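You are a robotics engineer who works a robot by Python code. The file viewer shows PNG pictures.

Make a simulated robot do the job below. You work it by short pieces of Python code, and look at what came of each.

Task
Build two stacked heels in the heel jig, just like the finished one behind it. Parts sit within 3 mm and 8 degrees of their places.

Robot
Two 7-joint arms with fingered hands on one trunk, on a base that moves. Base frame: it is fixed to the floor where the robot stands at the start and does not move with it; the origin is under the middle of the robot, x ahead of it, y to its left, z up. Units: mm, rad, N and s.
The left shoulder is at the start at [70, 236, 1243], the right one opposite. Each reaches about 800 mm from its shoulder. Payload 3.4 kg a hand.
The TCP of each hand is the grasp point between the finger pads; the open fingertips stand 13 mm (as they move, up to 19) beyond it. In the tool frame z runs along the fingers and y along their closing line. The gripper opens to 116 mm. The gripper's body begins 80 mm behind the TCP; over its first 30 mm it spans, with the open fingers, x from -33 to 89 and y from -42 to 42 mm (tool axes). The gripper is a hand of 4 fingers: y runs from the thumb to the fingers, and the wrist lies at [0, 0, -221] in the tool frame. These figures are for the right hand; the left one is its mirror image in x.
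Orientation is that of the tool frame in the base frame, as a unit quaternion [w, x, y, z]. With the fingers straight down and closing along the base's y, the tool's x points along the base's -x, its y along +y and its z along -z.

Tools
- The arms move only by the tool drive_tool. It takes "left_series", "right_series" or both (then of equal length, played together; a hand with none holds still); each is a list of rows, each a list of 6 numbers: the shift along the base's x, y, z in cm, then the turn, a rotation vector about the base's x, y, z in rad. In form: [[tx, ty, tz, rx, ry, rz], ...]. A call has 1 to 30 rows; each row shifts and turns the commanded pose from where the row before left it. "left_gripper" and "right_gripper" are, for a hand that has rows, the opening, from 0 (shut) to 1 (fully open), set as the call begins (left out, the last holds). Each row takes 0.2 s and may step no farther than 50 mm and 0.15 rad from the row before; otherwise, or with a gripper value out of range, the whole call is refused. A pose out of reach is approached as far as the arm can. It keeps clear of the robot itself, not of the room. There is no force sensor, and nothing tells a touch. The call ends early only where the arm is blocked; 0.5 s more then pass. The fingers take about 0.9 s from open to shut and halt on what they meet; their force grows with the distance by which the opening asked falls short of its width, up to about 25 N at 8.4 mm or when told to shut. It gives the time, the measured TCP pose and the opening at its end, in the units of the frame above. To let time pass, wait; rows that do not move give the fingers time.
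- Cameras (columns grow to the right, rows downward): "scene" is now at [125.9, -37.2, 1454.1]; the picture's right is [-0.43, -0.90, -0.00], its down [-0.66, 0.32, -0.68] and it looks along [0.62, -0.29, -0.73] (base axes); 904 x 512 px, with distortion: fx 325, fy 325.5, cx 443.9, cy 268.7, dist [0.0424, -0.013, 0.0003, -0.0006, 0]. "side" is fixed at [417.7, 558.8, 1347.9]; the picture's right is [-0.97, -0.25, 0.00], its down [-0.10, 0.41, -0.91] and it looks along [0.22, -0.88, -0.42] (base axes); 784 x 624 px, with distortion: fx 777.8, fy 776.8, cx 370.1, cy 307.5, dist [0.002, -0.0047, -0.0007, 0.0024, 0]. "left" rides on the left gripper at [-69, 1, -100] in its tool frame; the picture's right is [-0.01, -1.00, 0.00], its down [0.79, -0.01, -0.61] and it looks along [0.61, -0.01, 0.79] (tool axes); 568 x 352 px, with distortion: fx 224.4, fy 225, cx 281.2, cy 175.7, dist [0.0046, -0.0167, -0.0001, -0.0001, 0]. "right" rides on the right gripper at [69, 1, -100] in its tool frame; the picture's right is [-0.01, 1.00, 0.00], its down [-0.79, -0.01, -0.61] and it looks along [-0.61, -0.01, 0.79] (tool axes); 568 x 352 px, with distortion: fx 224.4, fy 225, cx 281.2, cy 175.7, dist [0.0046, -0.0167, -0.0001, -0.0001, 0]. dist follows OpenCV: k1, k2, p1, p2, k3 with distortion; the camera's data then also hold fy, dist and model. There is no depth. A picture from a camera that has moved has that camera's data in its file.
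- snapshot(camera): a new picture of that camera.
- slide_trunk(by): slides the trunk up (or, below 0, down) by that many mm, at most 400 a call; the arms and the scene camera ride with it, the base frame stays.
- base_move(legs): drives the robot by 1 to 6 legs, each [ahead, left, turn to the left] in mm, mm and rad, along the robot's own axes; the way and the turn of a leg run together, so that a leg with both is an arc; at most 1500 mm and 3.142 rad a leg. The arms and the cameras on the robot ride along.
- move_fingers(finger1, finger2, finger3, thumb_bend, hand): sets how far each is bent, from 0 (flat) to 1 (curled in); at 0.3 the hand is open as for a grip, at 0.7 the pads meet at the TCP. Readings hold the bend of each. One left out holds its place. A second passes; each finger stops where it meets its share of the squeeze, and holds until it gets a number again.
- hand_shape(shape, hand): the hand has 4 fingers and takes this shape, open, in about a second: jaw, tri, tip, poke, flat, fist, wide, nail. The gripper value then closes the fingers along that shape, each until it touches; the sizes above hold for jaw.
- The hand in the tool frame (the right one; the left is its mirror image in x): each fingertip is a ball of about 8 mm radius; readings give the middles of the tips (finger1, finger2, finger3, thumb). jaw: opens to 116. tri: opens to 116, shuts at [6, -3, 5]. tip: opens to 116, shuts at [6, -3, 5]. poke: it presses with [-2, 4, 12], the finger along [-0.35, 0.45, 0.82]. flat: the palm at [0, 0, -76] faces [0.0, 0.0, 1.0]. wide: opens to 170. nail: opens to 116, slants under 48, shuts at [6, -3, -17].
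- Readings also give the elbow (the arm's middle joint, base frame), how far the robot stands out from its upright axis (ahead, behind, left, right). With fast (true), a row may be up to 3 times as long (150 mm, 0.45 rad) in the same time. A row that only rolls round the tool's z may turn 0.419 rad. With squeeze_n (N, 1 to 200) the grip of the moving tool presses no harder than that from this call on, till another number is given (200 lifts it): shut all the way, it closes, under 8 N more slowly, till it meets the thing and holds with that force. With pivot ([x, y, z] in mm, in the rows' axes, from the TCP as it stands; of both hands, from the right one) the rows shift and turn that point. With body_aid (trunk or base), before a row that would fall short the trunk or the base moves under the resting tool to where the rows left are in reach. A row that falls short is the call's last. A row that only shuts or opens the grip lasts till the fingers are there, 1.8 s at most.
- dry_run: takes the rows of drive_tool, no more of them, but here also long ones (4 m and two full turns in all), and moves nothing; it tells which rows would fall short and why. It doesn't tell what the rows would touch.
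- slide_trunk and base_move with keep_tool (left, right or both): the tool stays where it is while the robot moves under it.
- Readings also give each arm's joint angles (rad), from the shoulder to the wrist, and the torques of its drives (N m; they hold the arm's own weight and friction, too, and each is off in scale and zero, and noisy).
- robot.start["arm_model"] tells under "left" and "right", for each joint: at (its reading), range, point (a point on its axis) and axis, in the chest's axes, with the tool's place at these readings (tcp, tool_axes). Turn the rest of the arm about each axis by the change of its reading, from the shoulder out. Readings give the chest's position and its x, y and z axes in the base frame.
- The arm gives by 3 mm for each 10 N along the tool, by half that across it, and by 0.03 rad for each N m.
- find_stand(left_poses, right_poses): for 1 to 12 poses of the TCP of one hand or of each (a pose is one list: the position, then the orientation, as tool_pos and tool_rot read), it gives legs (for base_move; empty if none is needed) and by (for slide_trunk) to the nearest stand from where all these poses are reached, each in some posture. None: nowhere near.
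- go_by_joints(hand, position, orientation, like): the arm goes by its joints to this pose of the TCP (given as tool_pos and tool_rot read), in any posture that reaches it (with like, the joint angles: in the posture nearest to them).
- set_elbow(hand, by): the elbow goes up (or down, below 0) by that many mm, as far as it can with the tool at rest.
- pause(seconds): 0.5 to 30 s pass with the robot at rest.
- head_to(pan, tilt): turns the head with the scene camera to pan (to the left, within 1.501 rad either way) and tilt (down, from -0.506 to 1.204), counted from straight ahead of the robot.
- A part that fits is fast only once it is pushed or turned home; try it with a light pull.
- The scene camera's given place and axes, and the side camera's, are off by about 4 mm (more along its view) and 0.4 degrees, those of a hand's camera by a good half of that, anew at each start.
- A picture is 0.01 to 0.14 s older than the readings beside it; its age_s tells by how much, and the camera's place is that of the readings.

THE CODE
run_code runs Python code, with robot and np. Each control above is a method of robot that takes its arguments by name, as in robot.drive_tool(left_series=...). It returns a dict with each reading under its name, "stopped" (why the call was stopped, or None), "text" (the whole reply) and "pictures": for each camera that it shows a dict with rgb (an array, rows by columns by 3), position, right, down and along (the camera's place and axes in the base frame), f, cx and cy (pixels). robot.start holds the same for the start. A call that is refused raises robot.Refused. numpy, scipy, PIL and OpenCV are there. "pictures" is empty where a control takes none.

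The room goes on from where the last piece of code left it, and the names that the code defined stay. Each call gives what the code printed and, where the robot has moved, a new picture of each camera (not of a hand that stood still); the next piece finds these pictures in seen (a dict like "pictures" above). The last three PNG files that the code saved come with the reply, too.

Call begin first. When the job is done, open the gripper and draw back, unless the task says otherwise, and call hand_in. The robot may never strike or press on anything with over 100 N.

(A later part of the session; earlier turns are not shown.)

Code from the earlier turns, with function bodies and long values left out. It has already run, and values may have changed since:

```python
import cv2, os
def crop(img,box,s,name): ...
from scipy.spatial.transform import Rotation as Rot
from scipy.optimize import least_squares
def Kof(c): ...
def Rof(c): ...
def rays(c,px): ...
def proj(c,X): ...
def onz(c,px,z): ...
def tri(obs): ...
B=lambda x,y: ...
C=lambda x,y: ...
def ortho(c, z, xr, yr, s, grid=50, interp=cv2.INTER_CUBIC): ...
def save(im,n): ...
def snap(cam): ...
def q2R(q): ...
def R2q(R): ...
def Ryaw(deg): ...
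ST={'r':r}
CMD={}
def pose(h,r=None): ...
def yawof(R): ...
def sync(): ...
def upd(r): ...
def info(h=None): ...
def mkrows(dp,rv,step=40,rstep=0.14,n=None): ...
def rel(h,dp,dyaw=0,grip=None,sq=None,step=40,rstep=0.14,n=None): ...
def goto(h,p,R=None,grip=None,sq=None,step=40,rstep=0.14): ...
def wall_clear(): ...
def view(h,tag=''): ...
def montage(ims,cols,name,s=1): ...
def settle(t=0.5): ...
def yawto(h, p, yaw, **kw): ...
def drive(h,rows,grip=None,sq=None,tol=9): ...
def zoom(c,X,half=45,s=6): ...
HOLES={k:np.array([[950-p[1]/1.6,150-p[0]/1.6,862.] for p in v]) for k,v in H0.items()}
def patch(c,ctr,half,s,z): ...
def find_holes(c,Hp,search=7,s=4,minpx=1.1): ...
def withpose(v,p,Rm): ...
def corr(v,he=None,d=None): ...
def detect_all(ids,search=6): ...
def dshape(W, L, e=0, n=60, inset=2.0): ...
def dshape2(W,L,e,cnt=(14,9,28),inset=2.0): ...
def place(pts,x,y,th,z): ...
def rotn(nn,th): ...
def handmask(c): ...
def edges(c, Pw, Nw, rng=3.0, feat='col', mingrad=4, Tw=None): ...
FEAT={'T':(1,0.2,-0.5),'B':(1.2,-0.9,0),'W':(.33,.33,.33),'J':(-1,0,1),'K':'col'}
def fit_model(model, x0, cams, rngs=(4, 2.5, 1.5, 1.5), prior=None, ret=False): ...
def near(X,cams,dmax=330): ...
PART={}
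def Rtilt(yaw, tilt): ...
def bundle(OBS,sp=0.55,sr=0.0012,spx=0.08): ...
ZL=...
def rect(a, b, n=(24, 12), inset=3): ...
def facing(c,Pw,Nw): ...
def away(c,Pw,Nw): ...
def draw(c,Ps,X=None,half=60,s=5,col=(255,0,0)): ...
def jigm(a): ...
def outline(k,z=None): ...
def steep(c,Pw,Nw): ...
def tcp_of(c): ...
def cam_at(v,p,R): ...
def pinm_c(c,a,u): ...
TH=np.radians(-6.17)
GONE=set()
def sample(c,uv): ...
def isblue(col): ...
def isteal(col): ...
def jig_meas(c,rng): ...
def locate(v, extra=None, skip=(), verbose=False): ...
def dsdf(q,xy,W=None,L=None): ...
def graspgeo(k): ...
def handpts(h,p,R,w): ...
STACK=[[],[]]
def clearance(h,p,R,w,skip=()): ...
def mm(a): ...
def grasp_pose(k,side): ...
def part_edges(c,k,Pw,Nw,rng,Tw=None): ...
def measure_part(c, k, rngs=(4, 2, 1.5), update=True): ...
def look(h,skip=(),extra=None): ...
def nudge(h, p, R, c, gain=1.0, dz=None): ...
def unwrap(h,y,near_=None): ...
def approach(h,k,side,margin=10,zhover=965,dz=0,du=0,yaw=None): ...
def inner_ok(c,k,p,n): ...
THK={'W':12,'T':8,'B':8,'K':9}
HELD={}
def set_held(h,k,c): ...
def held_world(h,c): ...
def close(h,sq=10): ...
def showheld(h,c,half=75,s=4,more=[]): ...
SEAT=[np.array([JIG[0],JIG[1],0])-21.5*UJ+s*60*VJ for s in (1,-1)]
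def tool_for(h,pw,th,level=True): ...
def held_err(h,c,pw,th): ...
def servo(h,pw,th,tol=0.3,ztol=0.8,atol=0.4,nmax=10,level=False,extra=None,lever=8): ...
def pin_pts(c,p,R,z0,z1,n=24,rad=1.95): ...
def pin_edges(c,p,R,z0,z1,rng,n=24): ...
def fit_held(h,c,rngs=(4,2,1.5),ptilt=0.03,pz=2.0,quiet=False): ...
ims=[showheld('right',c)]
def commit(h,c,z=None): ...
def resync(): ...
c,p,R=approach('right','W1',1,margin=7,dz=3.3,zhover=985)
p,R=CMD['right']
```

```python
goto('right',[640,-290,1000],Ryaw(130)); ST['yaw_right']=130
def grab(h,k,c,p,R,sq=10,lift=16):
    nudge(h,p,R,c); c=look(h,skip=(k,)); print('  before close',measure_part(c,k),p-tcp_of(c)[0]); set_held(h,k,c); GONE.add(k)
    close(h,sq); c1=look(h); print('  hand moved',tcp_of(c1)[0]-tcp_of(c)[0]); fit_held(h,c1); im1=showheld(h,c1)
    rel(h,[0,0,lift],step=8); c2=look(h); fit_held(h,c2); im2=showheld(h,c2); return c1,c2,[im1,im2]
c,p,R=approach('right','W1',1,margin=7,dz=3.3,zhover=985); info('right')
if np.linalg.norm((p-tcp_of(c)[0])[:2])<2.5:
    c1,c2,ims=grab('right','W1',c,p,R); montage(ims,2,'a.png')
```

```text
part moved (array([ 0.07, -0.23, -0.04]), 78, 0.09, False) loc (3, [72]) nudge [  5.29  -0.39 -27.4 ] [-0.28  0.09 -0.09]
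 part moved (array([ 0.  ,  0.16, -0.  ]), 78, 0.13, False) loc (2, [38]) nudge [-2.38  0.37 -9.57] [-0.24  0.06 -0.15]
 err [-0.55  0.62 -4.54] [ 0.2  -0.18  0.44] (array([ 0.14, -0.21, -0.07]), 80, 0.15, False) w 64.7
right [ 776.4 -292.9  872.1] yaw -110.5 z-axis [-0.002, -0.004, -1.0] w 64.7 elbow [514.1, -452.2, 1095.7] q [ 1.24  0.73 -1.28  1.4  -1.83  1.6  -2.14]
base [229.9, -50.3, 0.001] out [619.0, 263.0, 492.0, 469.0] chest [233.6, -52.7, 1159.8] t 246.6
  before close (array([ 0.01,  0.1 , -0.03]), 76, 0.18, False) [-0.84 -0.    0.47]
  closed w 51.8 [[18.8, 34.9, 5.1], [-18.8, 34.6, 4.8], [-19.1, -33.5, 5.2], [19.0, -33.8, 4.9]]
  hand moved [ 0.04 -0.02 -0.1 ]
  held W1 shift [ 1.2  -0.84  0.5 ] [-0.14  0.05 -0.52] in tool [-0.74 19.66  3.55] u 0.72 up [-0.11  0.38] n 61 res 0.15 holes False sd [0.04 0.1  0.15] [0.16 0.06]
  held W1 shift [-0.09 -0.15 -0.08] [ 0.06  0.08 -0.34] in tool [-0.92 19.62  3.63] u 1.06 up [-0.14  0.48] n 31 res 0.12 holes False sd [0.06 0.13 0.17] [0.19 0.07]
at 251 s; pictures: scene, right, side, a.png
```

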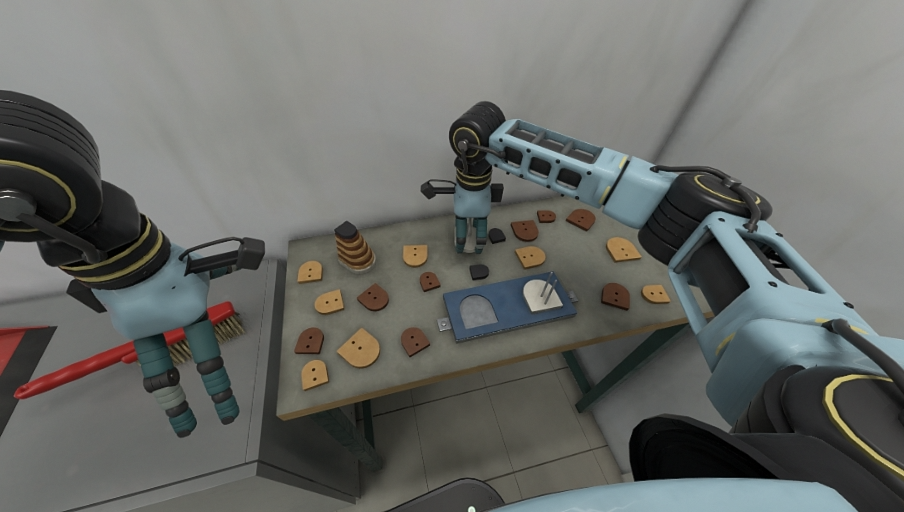

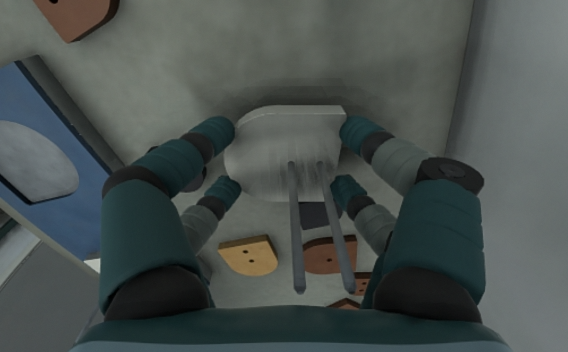

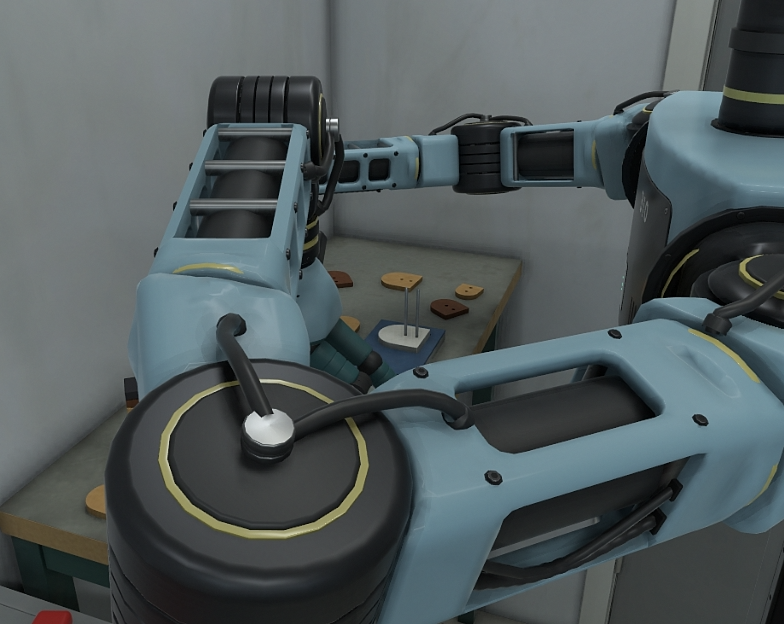

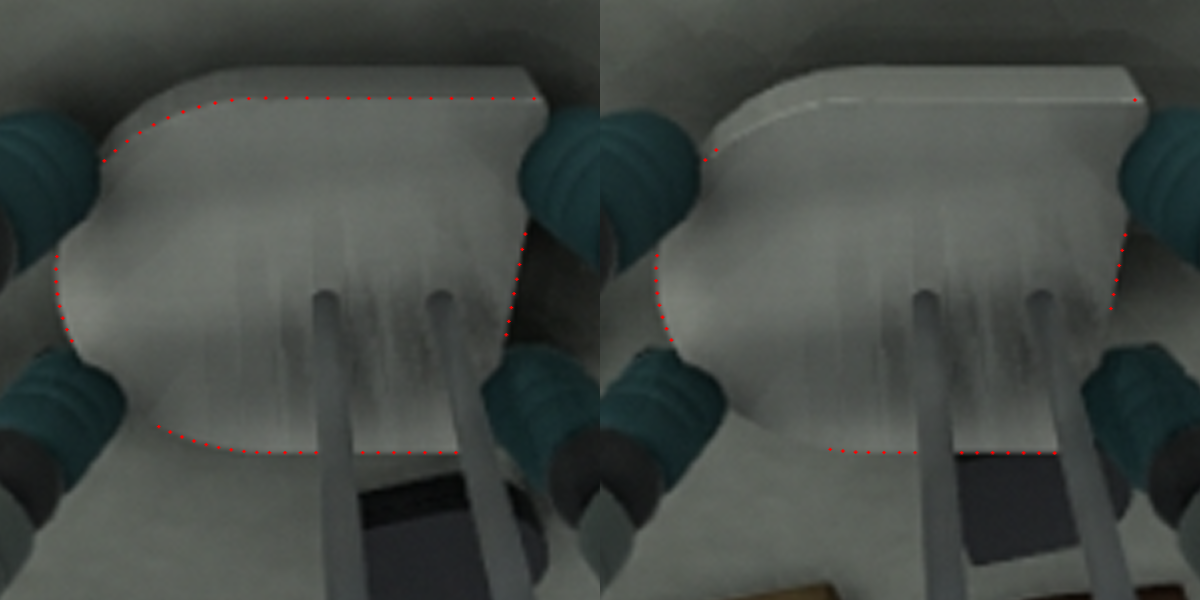

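```python
_drive=drive
def drive(h,rows,grip=None,sq=None,tol=9):
    r=_drive(h,rows,grip,sq,tol)
    if r[h+'_elbow'][2]<1045 or wall_clear()<30: print('ELBOW',r[h+'_elbow'],wall_clear()); raise RuntimeError('elbow')
    return r
fit_held('right',c1)
rel('right',[0,0,100],step=25)
p,R=tool_for('right',SEAT[0]+[0,0,925],TH,False); print(p,yawof(R))
yawto('right',[p[0],p[1],985],unwrap('right',yawof(R))); goto('right',p,R); EMPTY=set()
c=look('right'); print(c['n'],c['sd'],held_err('right',c,SEAT[0]+[0,0,925],TH))
p,R=tool_for('right',SEAT[0]+[0,0,884],TH,False); nudge('right',p,R,c)
c,ok=servo('right',SEAT[0]+[0,0,866.5+12+1.5],TH,tol=0.3,atol=0.3,lever=21); print(ok,c['sd']); Hsave=dict(HELD['right'])
fit_held('right',c); e,a=held_err('right',c,SEAT[0]+[0,0,880],TH); print(e,a); info('right')
if ok and np.linalg.norm(e[:2])<0.7:
    rel('right',[0,0,-4.0]); c=look('right'); fit_held('right',c); print(held_err('right',c,SEAT[0]+[0,0,875],TH))
save(draw(c,[HELD['right']['ol'],jig_meas(c,1.5)[0],place(dshape2(59.4,64.2,10.6)[0],*SEAT[0][:2],TH,866.4)],HELD['right']['ol'].mean(0),110,4),'a.png')
```

```text
held W1 shift [0.08 0.14 0.07] [-0.07 -0.07  0.32] in tool [-0.76 19.65  3.56] u 0.74 up [-0.1   0.39] n 61 res 0.15 holes False sd [0.04 0.1  0.15] [0.16 0.06]
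[ 616.2  -243.08  928.56] 84.56946831284395
(1, [26]) [0.19 0.4  0.2  0.   0.   0.  ] (array([ 1.43, -0.02, -0.17]), np.float64(-0.02474773516825904))
   servo [-0.33  0.32 -3.19] 0.12 (0, [46])
   servo [ 0.75  0.26 -0.3 ] -0.41 (1, [46])
   servo [-0.32  0.14 -0.41] 0.1 (1, [48])
   servo [ 0.42 -0.61 -0.58] 0.14 (1, [48])
   servo [-0.07  0.58 -0.08] 0.11 (1, [45])
   servo [-0.5  -0.36 -0.62] 0.1 (1, [49])
   servo [0.03 1.27 0.51] 0.04 (1, [49])
   servo [ 1.85  0.16 -0.34] -0.33 (1, [18])
   servo [-1.42 -0.99  0.65] -0.03 (1, [43])
   servo [-0.27  0.19 -0.63] 0.01 (1, [48])
False [0.11 0.2  0.12 0.   0.   0.  ]
  held W1 shift [ 0.02  0.08 -0.14] [-0.36 -0.07  0.3 ] in tool [-0.84 19.64  3.7 ] u 0.44 up [-0.45  0.49] n 59 res 0.11 holes False sd [0.03 0.11 0.15] [0.17 0.04]
[-0.29  0.1  -0.49] -0.29549915933843157
right [ 616.3 -242.9  884.1] yaw 84.4 z-axis [-0.001, 0.007, -1.0] w 51.7 elbow [459.1, -505.0, 1094.1] q [ 1.14  1.01 -1.28  2.17 -1.8   1.63  1.22]
base [229.9, -50.3, 0.001] out [477.0, 263.0, 491.0, 520.0] chest [232.2, -54.0, 1157.1] t 271.2
at 271 s; pictures: scene, right, side, a.png
```

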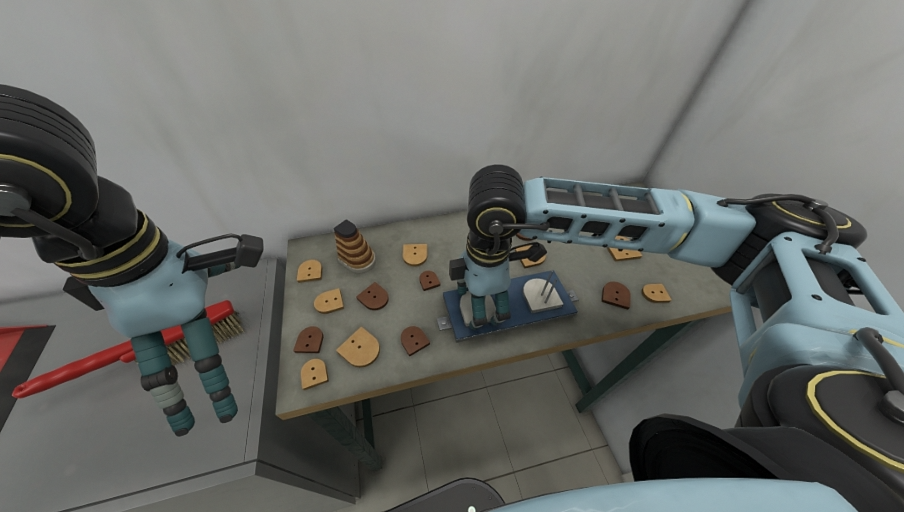

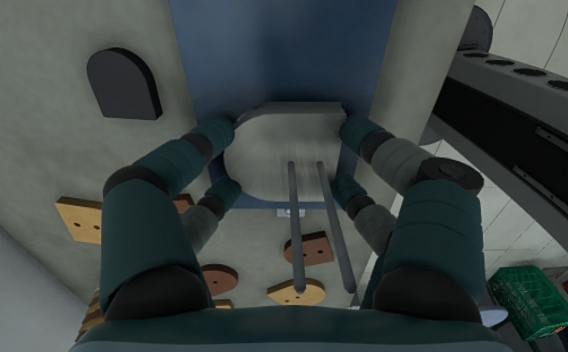

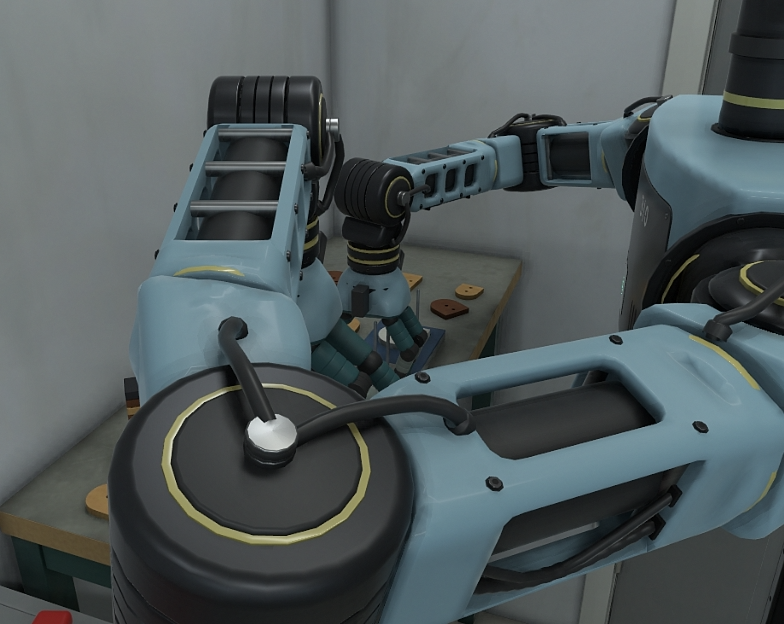

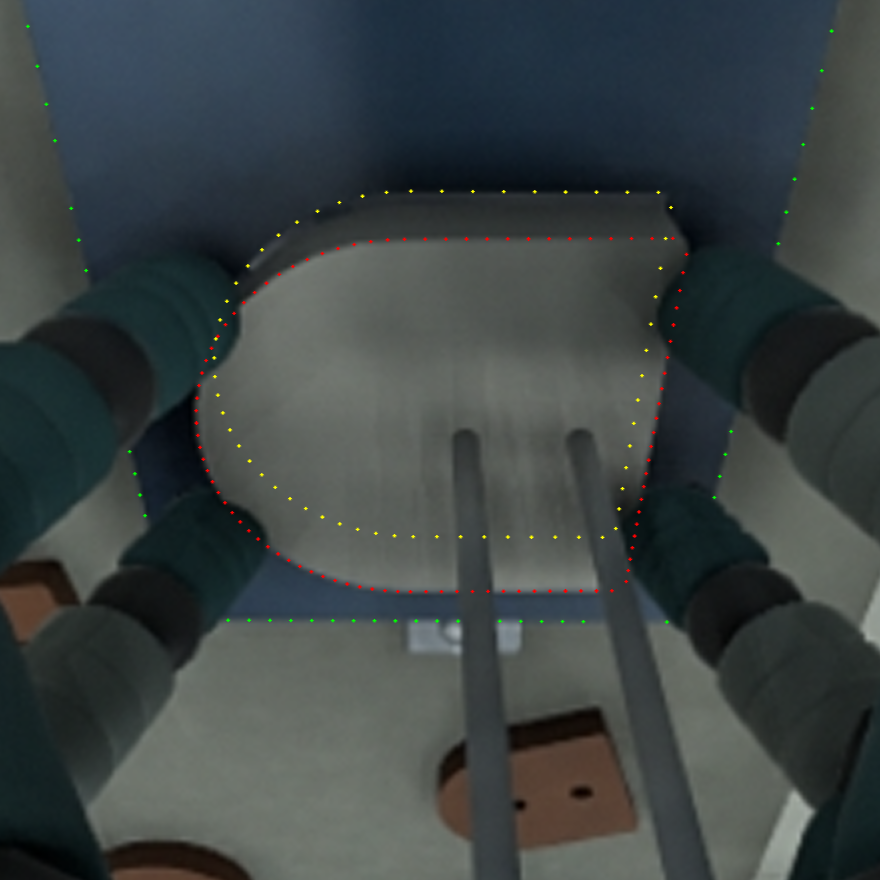

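```python
def servo(h,pw,th,tol=0.3,ztol=0.8,atol=0.4,nmax=14,level=False,extra=None,lever=8,verbose=False):
    log=[]
    for it in range(nmax):
        c=look(h,extra=extra); e,a=held_err(h,c,pw,th); em=e[:2]+np.radians(a)*lever*np.array([-np.sin(th),np.cos(th)])
        log.append(round(float(np.linalg.norm(em)),2)); ok=np.linalg.norm(em)<tol+0.015*it and abs(e[2])<ztol and abs(a)<atol
        if ok or it==nmax-1: break
        p,R=tool_for(h,pw,th,level); nudge(h,p,R,c,gain=1.0 if np.linalg.norm(e)>2 else 0.75)
    print('   servo',log,e,round(a,2),c['n'],c['sd'][:3],ok); return c,ok
c,ok=servo('right',SEAT[0]+[0,0,866.5+12+1.5],TH,tol=0.33,atol=0.3,lever=21)
assert ok
rel('right',[0,0,-4.2]); c=look('right'); fit_held('right',c); e,a=held_err('right',c,SEAT[0]+[0,0,875],TH); print(e,a)
ims=[showheld('right',c)]
if e[2]>-2.5:
    drive('right',[[0]*6]*3,grip=66/116); c=look('right'); fit_held('right',c,rngs=(6,4,2,1.5)); print(held_err('right',c,SEAT[0]+[0,0,875],TH))
    rel('right',[0,0,25],step=10); HELD['right']['p']=HELD['right']['p']+[0,0,25]
    c=look('right'); fit_held('right',c,rngs=(5,3,2,1.5)); print(held_err('right',c,SEAT[0]+[0,0,875],TH)); ims.append(showheld('right',c))
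montage(ims,2,'a.png')
```

```text
servo [0.42, 0.49, 1.04, 0.66, 0.7, 0.69, 0.55, 0.68, 0.51, 0.16] [-0.04  0.26 -0.03] -0.29 (1, [47]) [0.11 0.2  0.12] True
  held W1 shift [0.01 0.01 0.01] [-0.06 -0.01 -0.05] in tool [-0.85 19.64  3.69] u 0.49 up [-0.51  0.5 ] n 57 res 0.12 holes False sd [0.03 0.11 0.15] [0.17 0.04]
[ 0.12  0.59 -0.97] -0.2212506512814114
  held W1 shift [ 0.36  0.1  -0.49] [ 0.47  0.36 -0.45] in tool [-0.98 19.29  4.18] u 0.95 up [-0.08  0.1 ] n 87 res 0.10 holes False sd [0.02 0.08 0.11] [0.15 0.04]
(array([-0.34,  0.73, -0.28]), np.float64(0.2764686134351196))
  held W1 shift [ 1.75  0.54 -0.45] [-0.04 -0.04 -0.06] in tool [-1.68 17.59 29.62] u 1.01 up [-0.11  0.14] n 90 res 0.10 holes False sd [0.03 0.09 0.15] [0.19 0.04]
(array([-0.26,  0.43, -0.12]), np.float64(0.1897288040297524))
at 286 s; pictures: scene, right, side, a.png
```

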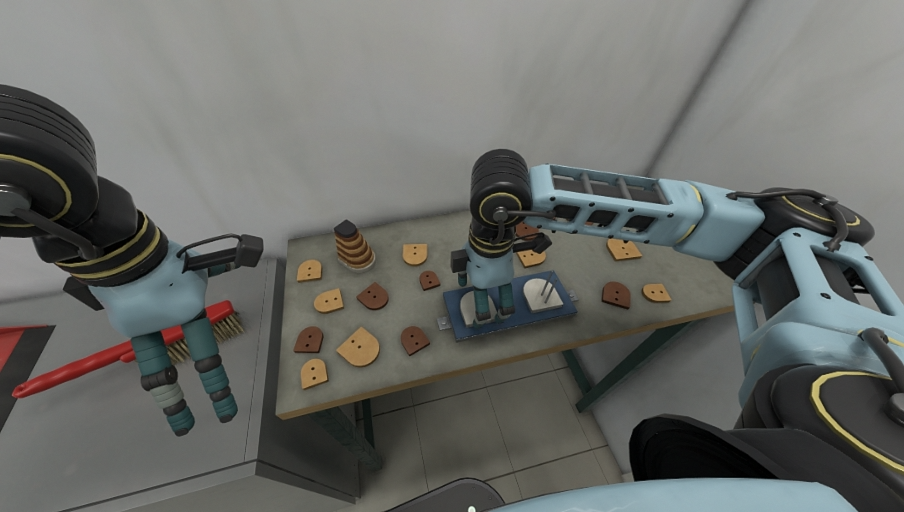

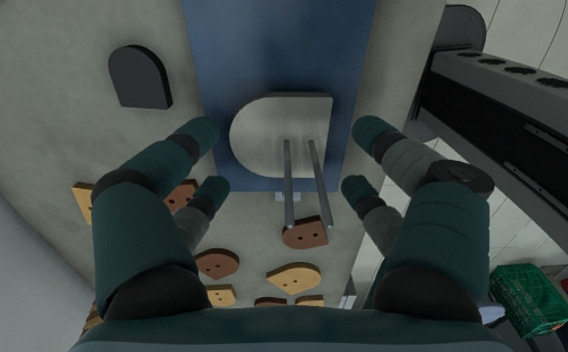

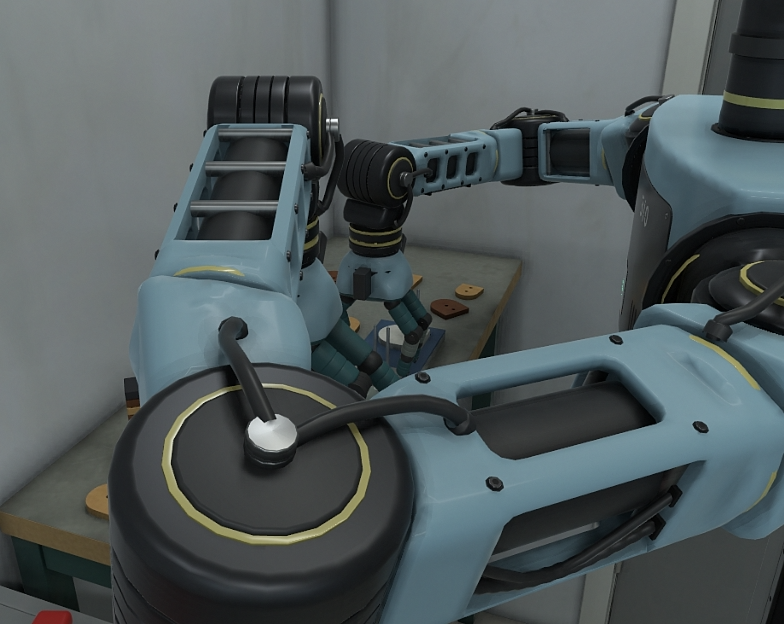

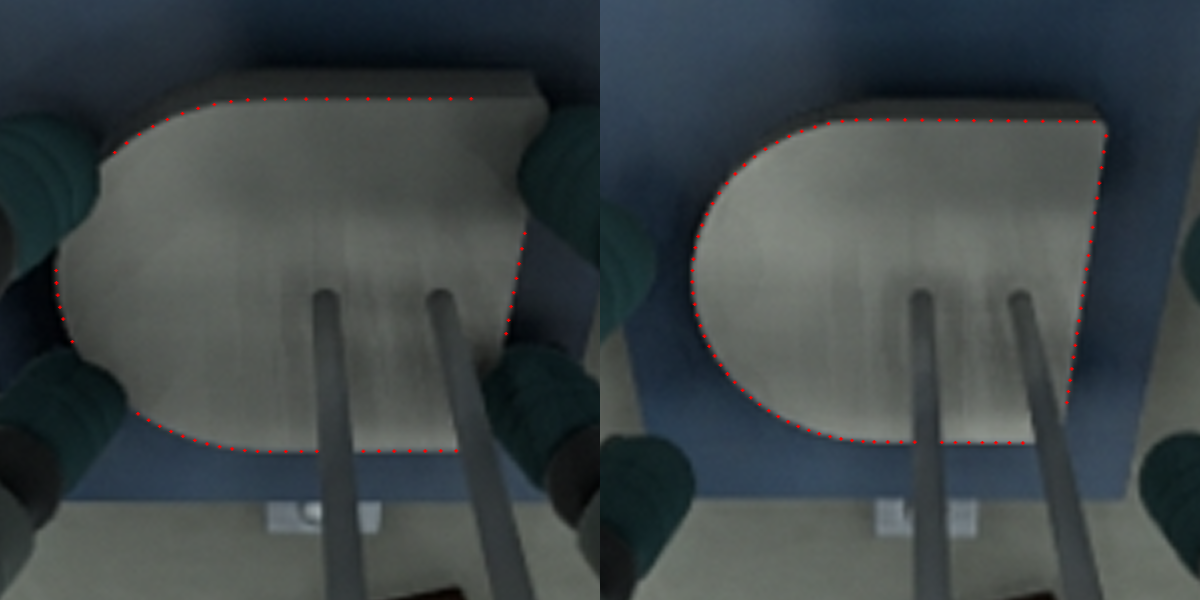

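```python
commit('right',c,875.1); STACK[0].append('W1')
ZB=875.1; ZTIP=ZB+70
def base_edges(c,j,a,rng):
    k=STACK[j][0]; pts,nn=dshape2(58,63,10,(20,14,40)); Pw=place(pts,*a,ZB); Nw=rotn(nn,a[2])
    p,n,ok=edges(c,Pw,Nw,rng,FEAT['W'],3); ci=sample(c,p-(2.0 if len(STACK[j])==1 else 1.0)*n); co=sample(c,p+2*n)
    ok&=(ci.min(1)>60)&(np.ptp(ci,axis=1)<0.2*ci.max(1))&(ci.mean(1)>co.mean(1)+8)&~isteal(co)
    if len(STACK[j])>1:   # only where no lift hides the rim
        for kk in STACK[j][1:]:
            q=PART[kk]
            for z in (q['z']-8,q['z']):
                X=Pw+(c['position']-Pw)*((z-ZB)/(c['position'][2]-ZB)); ok&=dsdf(q,X)>1.0
    return pts,p,n,ok
def stack_extra(c,rng):
    E=[]
    for j in (0,1):
        if not STACK[j]: continue
        q=PART[STACK[j][0]]; a=[q['x'],q['y'],q['th']]; pts,p,n,ok=base_edges(c,j,a,min(rng,2)); E.append((place(pts[ok],*a,ZB),p[ok],n[ok],0.5))
    for k in ('K1','K2'):
        if k in GONE: continue
        q=PART[k]; pts,nn=dshape2(31,36,10,(8,6,16)); Pw=place(pts,q['x'],q['y'],q['th'],q['z']); p,n,ok=part_edges(c,k,Pw,rotn(nn,q['th']),rng); E.append((Pw[ok],p[ok],n[ok],0.5))
    return E
def measure_stack(j,cams,tilt=False):
    q=PART[STACK[j][0]]; a=np.array([q['x'],q['y'],q['th'],0,0]); z0=PART[STACK[j][-1]]['z']-ZB+2.5
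    T=lambda a:(np.array([a[0],a[1],ZB]),Rot.from_rotvec([a[3],a[4],0])*Rot.from_euler('z',a[2]))
    for rng in (2.5,1.5):
        M=[(c,base_edges(c,j,a[:3],rng),pin_edges(c,*T(a),z0,66,rng) if z0<62 else None) for c in cams]
        def res(a):
            r=[]
            for c,(pts,p,n,ok),pe in M:
                if ok.any(): r.append(((proj(c,place(pts[ok],*a[:3],ZB))-p[ok])*n[ok]).sum(1)/0.4)
                if pe is not None and pe[2].any(): r.append(((proj(c,pin_pts(c,*T(a),z0,66)[0][pe[2]])-pe[0][pe[2]])*pe[1][pe[2]]).sum(1)/0.5)
            r=np.concatenate(r); r=np.sign(r)*np.sqrt(2*np.log1p(r*r/2)); return np.r_[r,a[3:]/(0.03 if tilt else 1e-4),(a[:3]-[q['x'],q['y'],q['th']])/[1,1,.02]]
        s=least_squares(res,a,x_scale=[1,1,.02,.01,.01]); a=s.x
    print('  stack',j,'base off seat',a[:2]-SEAT[j][:2],'%.2f deg'%np.degrees(a[2]-TH),'moved',a[:2]-[q['x'],q['y']],'tilt',np.degrees(a[3:]),'n',[(int(m[1][3].sum()),int(m[2][2].sum()) if m[2] else 0) for m in M],'res %.2f'%np.median(np.abs(s.fun)))
    if not tilt: q.update(x=a[0],y=a[1],th=a[2])
    return a
PART['W1']['th']=(PART['W1']['th']+np.pi)%(2*np.pi)-np.pi
rel('right',[0,0,80],step=20); cams=[look('right')]
for p,y in [((650,-300,990),40),((600,-300,990),15),((560,-330,985),84),((650,-350,985),84),((600,-370,985),84)]:
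    yawto('right',p,y); cams.append(look('right'))
for j in (0,1): measure_stack(j,cams,True); measure_stack(j,cams)
c,p,R=approach('right','Tg',1,margin=7,dz=0.3,zhover=985); info('right')
if np.linalg.norm((p-tcp_of(c)[0])[:2])<2.5:
    c1,c2,ims=grab('right','Tg',c,p,R,sq=8); montage(ims,2,'a.png')
```

```text
stack 0 base off seat [ 0.23 -0.74] -0.09 deg moved [-0.03 -0.31] tilt [-0.39 -0.02] n [(84, 94), (73, 68), (71, 72), (71, 96), (72, 96), (88, 96)] res 0.31
  stack 0 base off seat [ 0.21 -0.69] -0.11 deg moved [-0.05 -0.26] tilt [-0. -0.] n [(84, 96), (73, 66), (71, 72), (71, 96), (72, 96), (88, 94)] res 0.31
  stack 1 base off seat [0.33 0.98] -1.07 deg moved [0.06 0.29] tilt [-0.2  -0.17] n [(0, 0), (41, 0), (80, 96), (87, 96), (86, 94), (83, 96)] res 0.33
  stack 1 base off seat [0.27 1.04] -1.10 deg moved [0.   0.35] tilt [-0. -0.] n [(0, 0), (41, 0), (80, 96), (87, 96), (86, 94), (83, 96)] res 0.35
 part moved (array([-0.42,  0.14,  0.06]), 84, 0.29, True) loc (1, [0]) nudge [  1.02   0.57 -28.97] [ 0.29 -0.12  0.24]
 part moved (array([0.74, 0.06, 0.03]), 84, 0.09, True) loc (1, [0]) nudge [ -0.05   1.36 -10.4 ] [ 0.16 -0.03 -0.27]
 err [ 1.29  0.02 -5.04] [-0.27 -0.04  0.06] (array([-0.01,  0.08, -0.01]), 84, 0.11, True) w 60.9
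right [ 652.8 -585.   868.5] yaw 78.9 z-axis [-0.001, 0.004, -1.0] w 60.9 elbow [350.1, -558.5, 1137.0] q [ 0.98  1.47 -1.13  1.48 -1.61  1.42  0.2 ]
base [229.9, -50.3, 0.001] out [494.0, 263.0, 490.0, 629.0] chest [232.1, -53.9, 1157.1] t 304.9
  before close (array([-0.12, -0.27, -0.16]), 84, 0.12, True) [-0.22 -0.1   0.57]
  closed w 49.1 [[18.9, 32.9, 5.0], [-18.9, 32.2, 4.9], [-18.6, -32.0, 3.7], [19.0, -32.4, 3.5]]
  hand moved [-0.01  0.04  0.16]
  held Tg shift [-0.09  0.21 -0.23] [-0.21  0.18 -0.09] in tool [ 0.19 17.67  5.02] u 0.11 up [-0.02 -0.3 ] n 68 res 0.10 holes True sd [0.03 0.12 0.19] [0.18 0.3 ]
  held Tg shift [-0.   -0.48  0.15] [0.48 1.14 1.69] in tool [ 0.67 17.58  4.87] u -1.59 up [ 0.21 -1.52] n 62 res 0.14 holes True sd [0.04 0.16 0.25] [0.2  0.37]
at 311 s; pictures: scene, right, side, a.png
```

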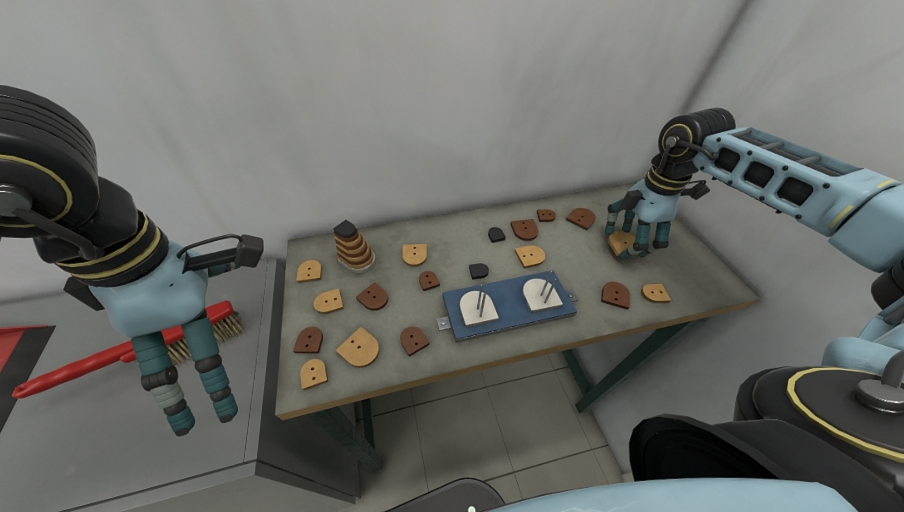

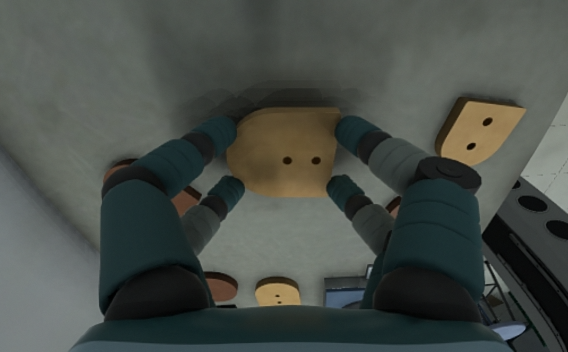

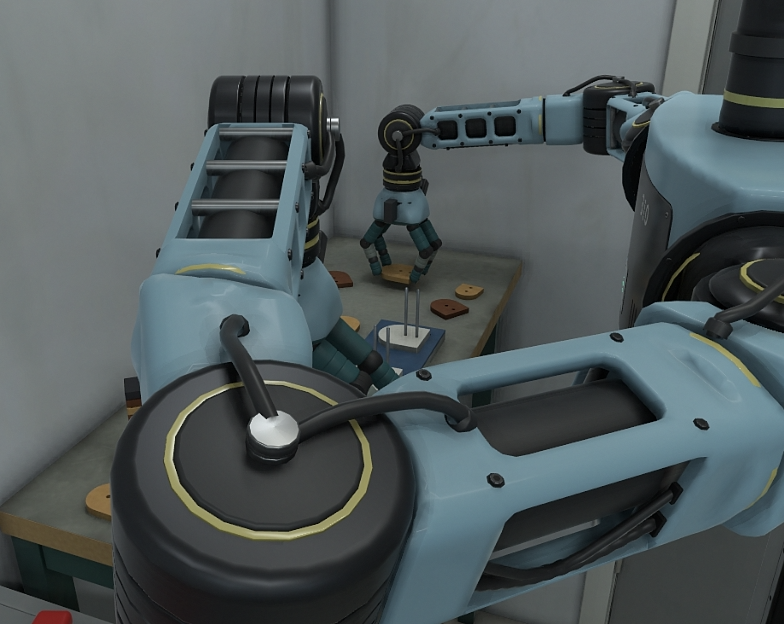

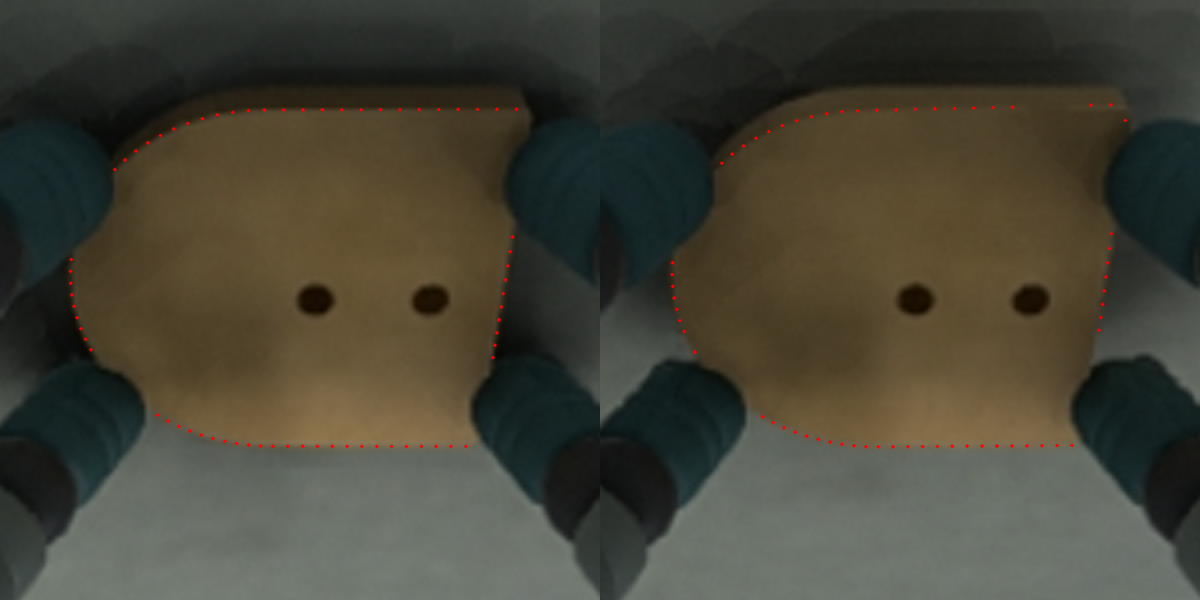

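```python
def fit_held(h,c,rngs=(4,2,1.5),ptilt=0.03,pz=2.0,quiet=False,sil=True,level=False):
    H=HELD[h]; k=H['k']; q=PART[k]; pts,nn=dshape2(q['W'],q['L'],10,(24,14,44)); pts=np.c_[pts,0*pts[:,0]]; nn=np.c_[nn,0*nn[:,0]]
    p0,R0_=held_world(h,c); hl=np.array([[0,0,0],[16,0,0.]]); d=np.zeros(6); f=None
    if level: u=R0_.apply([1,0,0]); R0_=Rot.from_euler('z',np.arctan2(u[1],u[0])); p0[2]=q['z']; ptilt=0.001; pz=0.4
    T=lambda d:(p0+d[:3],Rot.from_rotvec(d[3:])*R0_)
    if k in HOLES:
        f=find_holes(c,p0+R0_.apply(hl),search=5)
        if f is not None:
            e=f[1][1]-f[1][0]; u=R0_.apply([1,0,0]); d[:2]=(f[1][0]-p0)[:2]; d[5]=(np.arctan2(e[1],e[0])-np.arctan2(u[1],u[0])+np.pi)%(2*np.pi)-np.pi; rngs=(2.5,1.5,1.5)
    fc=facing(c,p0+R0_.apply(pts),R0_.apply(nn))
    if sil: pts[fc,2]=-THK[k[0]]
    for rng in rngs:
        pp,RR=T(d); Pw=pp+RR.apply(pts); Nw=RR.apply(nn)
        if sil:
            p,n,ok=edges(c,Pw,Nw,rng,'col',3); ci=sample(c,p-2.0*n); co=sample(c,p+2.2*n)
            warm=lambda a:(a[:,0]-a[:,2])/(a[:,0]+8)
            if k[0] in 'TB': ok&=(warm(ci)>0.2)&(warm(co)<0.17)&~isteal(co)
            else: ok&=inner_ok(c,k,p,n)
        else:
            p,n,ok=edges(c,Pw,Nw,rng,'col' if k[0] in 'K' else (.6,.4,0) if k[0]=='B' else FEAT[k[0]],2); p2,n2,ok2=part_edges(c,k,Pw,Nw,rng)
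            ok&=inner_ok(c,k,p,n); p[~fc]=p2[~fc]; ok[~fc]=ok2[~fc]
            if k[0]=='K': ok[fc]=False
        def res(d):
            pp,RR=T(d); r=((proj(c,pp+RR.apply(pts[ok]))-p[ok])*n[ok]).sum(1)/0.4
            if f is not None: r=np.r_[r,(proj(c,pp+RR.apply(hl))-f[0]).ravel()/0.06]
            r=np.sign(r)*np.sqrt(2*np.log1p(r*r/2)); return np.r_[r,d[2]/pz,d[3:5]/ptilt]
        s=least_squares(res,d,x_scale=[1,1,1,.02,.02,.02]); d=s.x
    pp,RR=T(d); p_,R_=tcp_of(c); H['p']=R_.inv().apply(pp-p_); H['R']=R_.inv()*RR
    H['ol']=pp+RR.apply(pts); H['ok']=ok; H['holes']=None if f is None else f[0]
    if not quiet: print('  held',k,'in tool',H['p'],'u',np.degrees(H['R'].apply([1,0,0])[0]).round(2),'up',np.degrees(H['R'].apply([0,0,1])[:2]),'n',ok.sum(),'res %.2f'%(np.median(np.abs(s.fun))*.4),'holes',None if f is None else f[0].ravel())
    return d
def holes_now(h,c):
    p,R=held_world(h,c); Hp=p+R.apply([[0,0,0],[16,0,0.]]); f=find_holes(c,Hp,search=4)
    return None if f is None else f[0]-proj(c,Hp)
h='right'
fit_held(h,c1,sil=False,level=True); H1=dict(HELD[h]); fit_held(h,c1); fit_held(h,c2); HELD[h]=dict(H1); print(holes_now(h,c2))
def pinpose(j): q=PART[STACK[j][0]]; return np.array([q['x'],q['y'],0]),q['th']
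rel(h,[0,0,105],step=25)
pw,th=pinpose(1); p,R=tool_for(h,pw+[0,0,ZTIP+8+25],th,False); yawto(h,p,unwrap(h,yawof(R))); goto(h,p,R)
c=look(h,extra=stack_extra); print(c['n'],c['sd'],c['d'],holes_now(h,c)); fit_held(h,c); HELD[h]=dict(H1)
c,ok=servo(h,pw+[0,0,ZTIP+8+6],th,tol=0.6,extra=stack_extra); print(holes_now(h,c)); fit_held(h,c); ol=HELD[h]['ol']; HELD[h]=dict(H1)
save(draw(c,[ol,jig_meas(c,1.5)[0],np.vstack([e[0] for e in stack_extra(c,1.5)]),place([[0,0],[16,0]],pw[0],pw[1],th,ZTIP)],s=2.5),'a.png')
```

```text
held Tg in tool [ 0.1  17.69  5.12] u 0.25 up [ 0.2  -0.19] n 68 res 0.11 holes [315.76 160.44 287.01 160.42]
  held Tg in tool [-0.06 17.7   5.3 ] u 0.33 up [-0.13 -0.01] n 69 res 0.10 holes [315.76 160.44 287.02 160.42]
  held Tg in tool [-0.   17.62  5.36] u 0.33 up [-0.02 -0.34] n 63 res 0.06 holes [315.67 160.31 286.91 160.23]
[[-0.04 -0.09]
 [-0.17 -0.17]]
(2, [67, 15, 61, 21, 0]) [0.18 0.17 0.16 0.   0.   0.  ] [ 0.03 -1.22  0.44 -0.   -0.   -0.  ] None
  held Tg in tool [ 0.1  17.69  5.12] u 0.25 up [ 0.2  -0.19] n 0 res 0.00 holes None
   servo [3.65, 1.06, 1.08, 0.92, 0.78, 0.59] [-0.39 -0.45  0.47] 0.1 (2, [67, 25, 56, 21, 0]) [0.16 0.15 0.14] True
None
  held Tg in tool [ 0.1  17.69  5.12] u 0.25 up [ 0.2  -0.19] n 0 res 0.00 holes None
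at 322 s; pictures: scene, right, side, a.png
```

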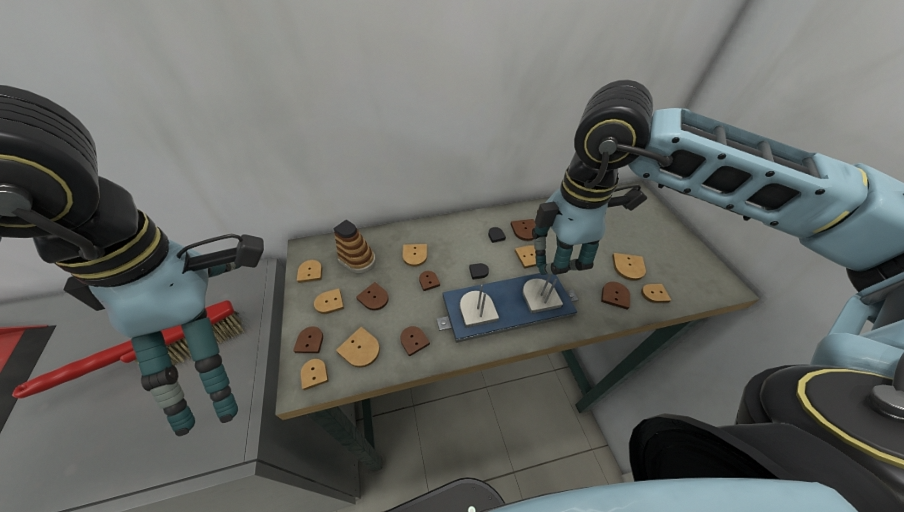

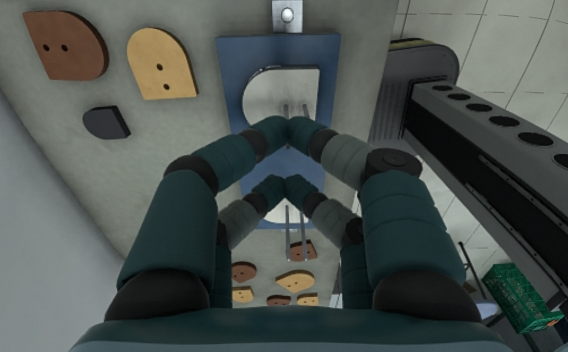

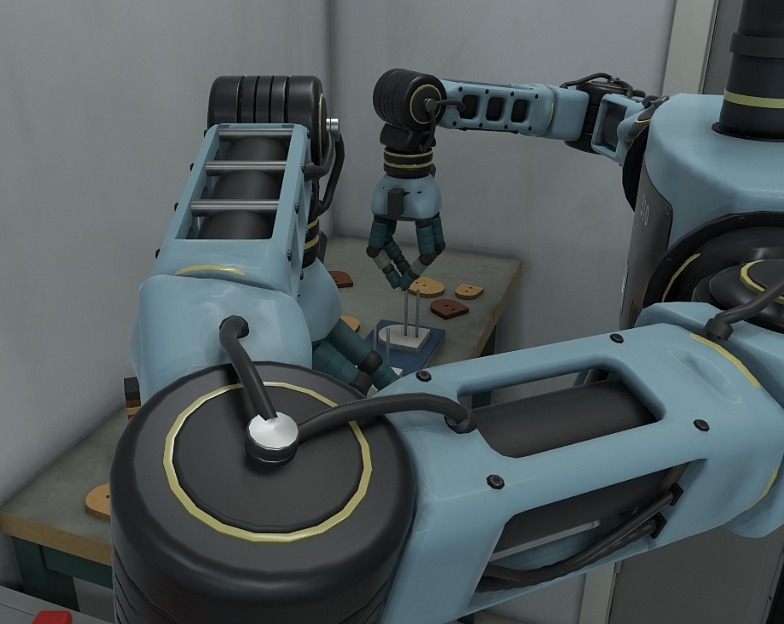

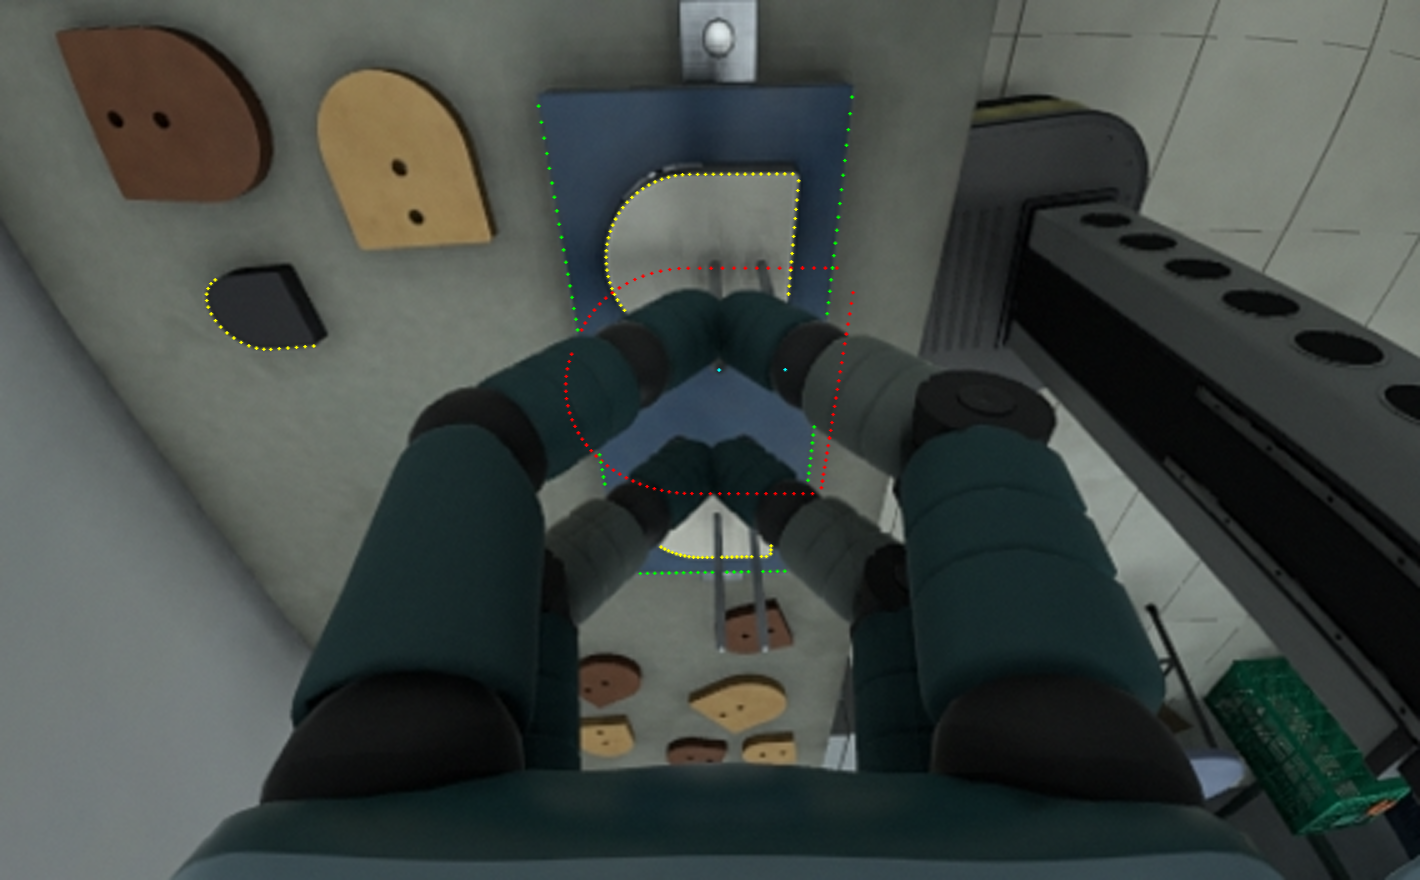

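```python
rel('right',[0,0,35]); GONE.discard('Tg')
yawto('right',[625,-530,990],84,grip=0.7); goto('right',[625,-560,940]); c=look('right',skip=('Tg',))
cs=snap('scene'); print(onz(cs,[(628,265)],859),onz(cs,[(655,293)],859),PART['Th'])
im=ortho(c,ZL,(500,720),(-660,-440),3,grid=20); save(im,'a.png')
goto('left',[590,225,1130],Ryaw(-75)); ST['yaw_left']=-75; ims=[]
for sh,w in [('jaw',50),('jaw',30),('nail',58),('nail',48),('nail',30)]:
    upd(robot.hand_shape(shape=sh,hand='left')); r=drive('left',[[0]*6]*5,grip=w/116); settle(); cs=snap('side'); p,R=pose('left'); tips=p+R.apply(ST['r']['left_fingertips'])
    ims.append(zoom(cs,tips.mean(0),125,2.4) if False else cv2.resize(zoom(cs,tips.mean(0),125,3)[100:600],None,fx=.84,fy=.84)); print(sh,w,ST['r']['left_fingertips'])
upd(robot.hand_shape(shape='jaw',hand='left'))
montage(ims,3,'b.png')
```

```text
[[ 611.37 -557.5   859.  ]] [[ 540.85 -559.2   859.  ]] {'x': np.float64(540.7851132268399), 'y': np.float64(-579.8226599798152), 'th': np.float64(1.2646139285952354), 'W': 37, 'L': 42, 'e': 10, 'z': np.float64(858.8876279666908)}
jaw 50 [[-19.2, 32.2, 4.1], [18.9, 32.1, 3.9], [18.6, -33.0, 4.7], [-19.2, -33.4, 4.7]]
jaw 30 [[-19.7, 22.4, 5.7], [17.9, 23.0, 5.5], [19.6, -23.1, 4.3], [-19.1, -23.1, 5.3]]
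nail 58 [[-18.5, 36.0, -7.0], [18.7, 36.0, -7.2], [18.9, -35.6, -8.3], [-18.7, -36.8, -7.7]]
nail 48 [[-18.5, 28.9, -12.6], [19.2, 28.2, -12.7], [19.0, -29.0, -13.1], [-19.2, -29.7, -12.9]]
nail 30 [[-19.5, 23.1, -17.2], [18.8, 22.6, -16.9], [19.5, -23.1, -17.9], [-19.2, -22.7, -16.7]]
at 348 s; pictures: scene, right, left, side, a.png, b.png
```

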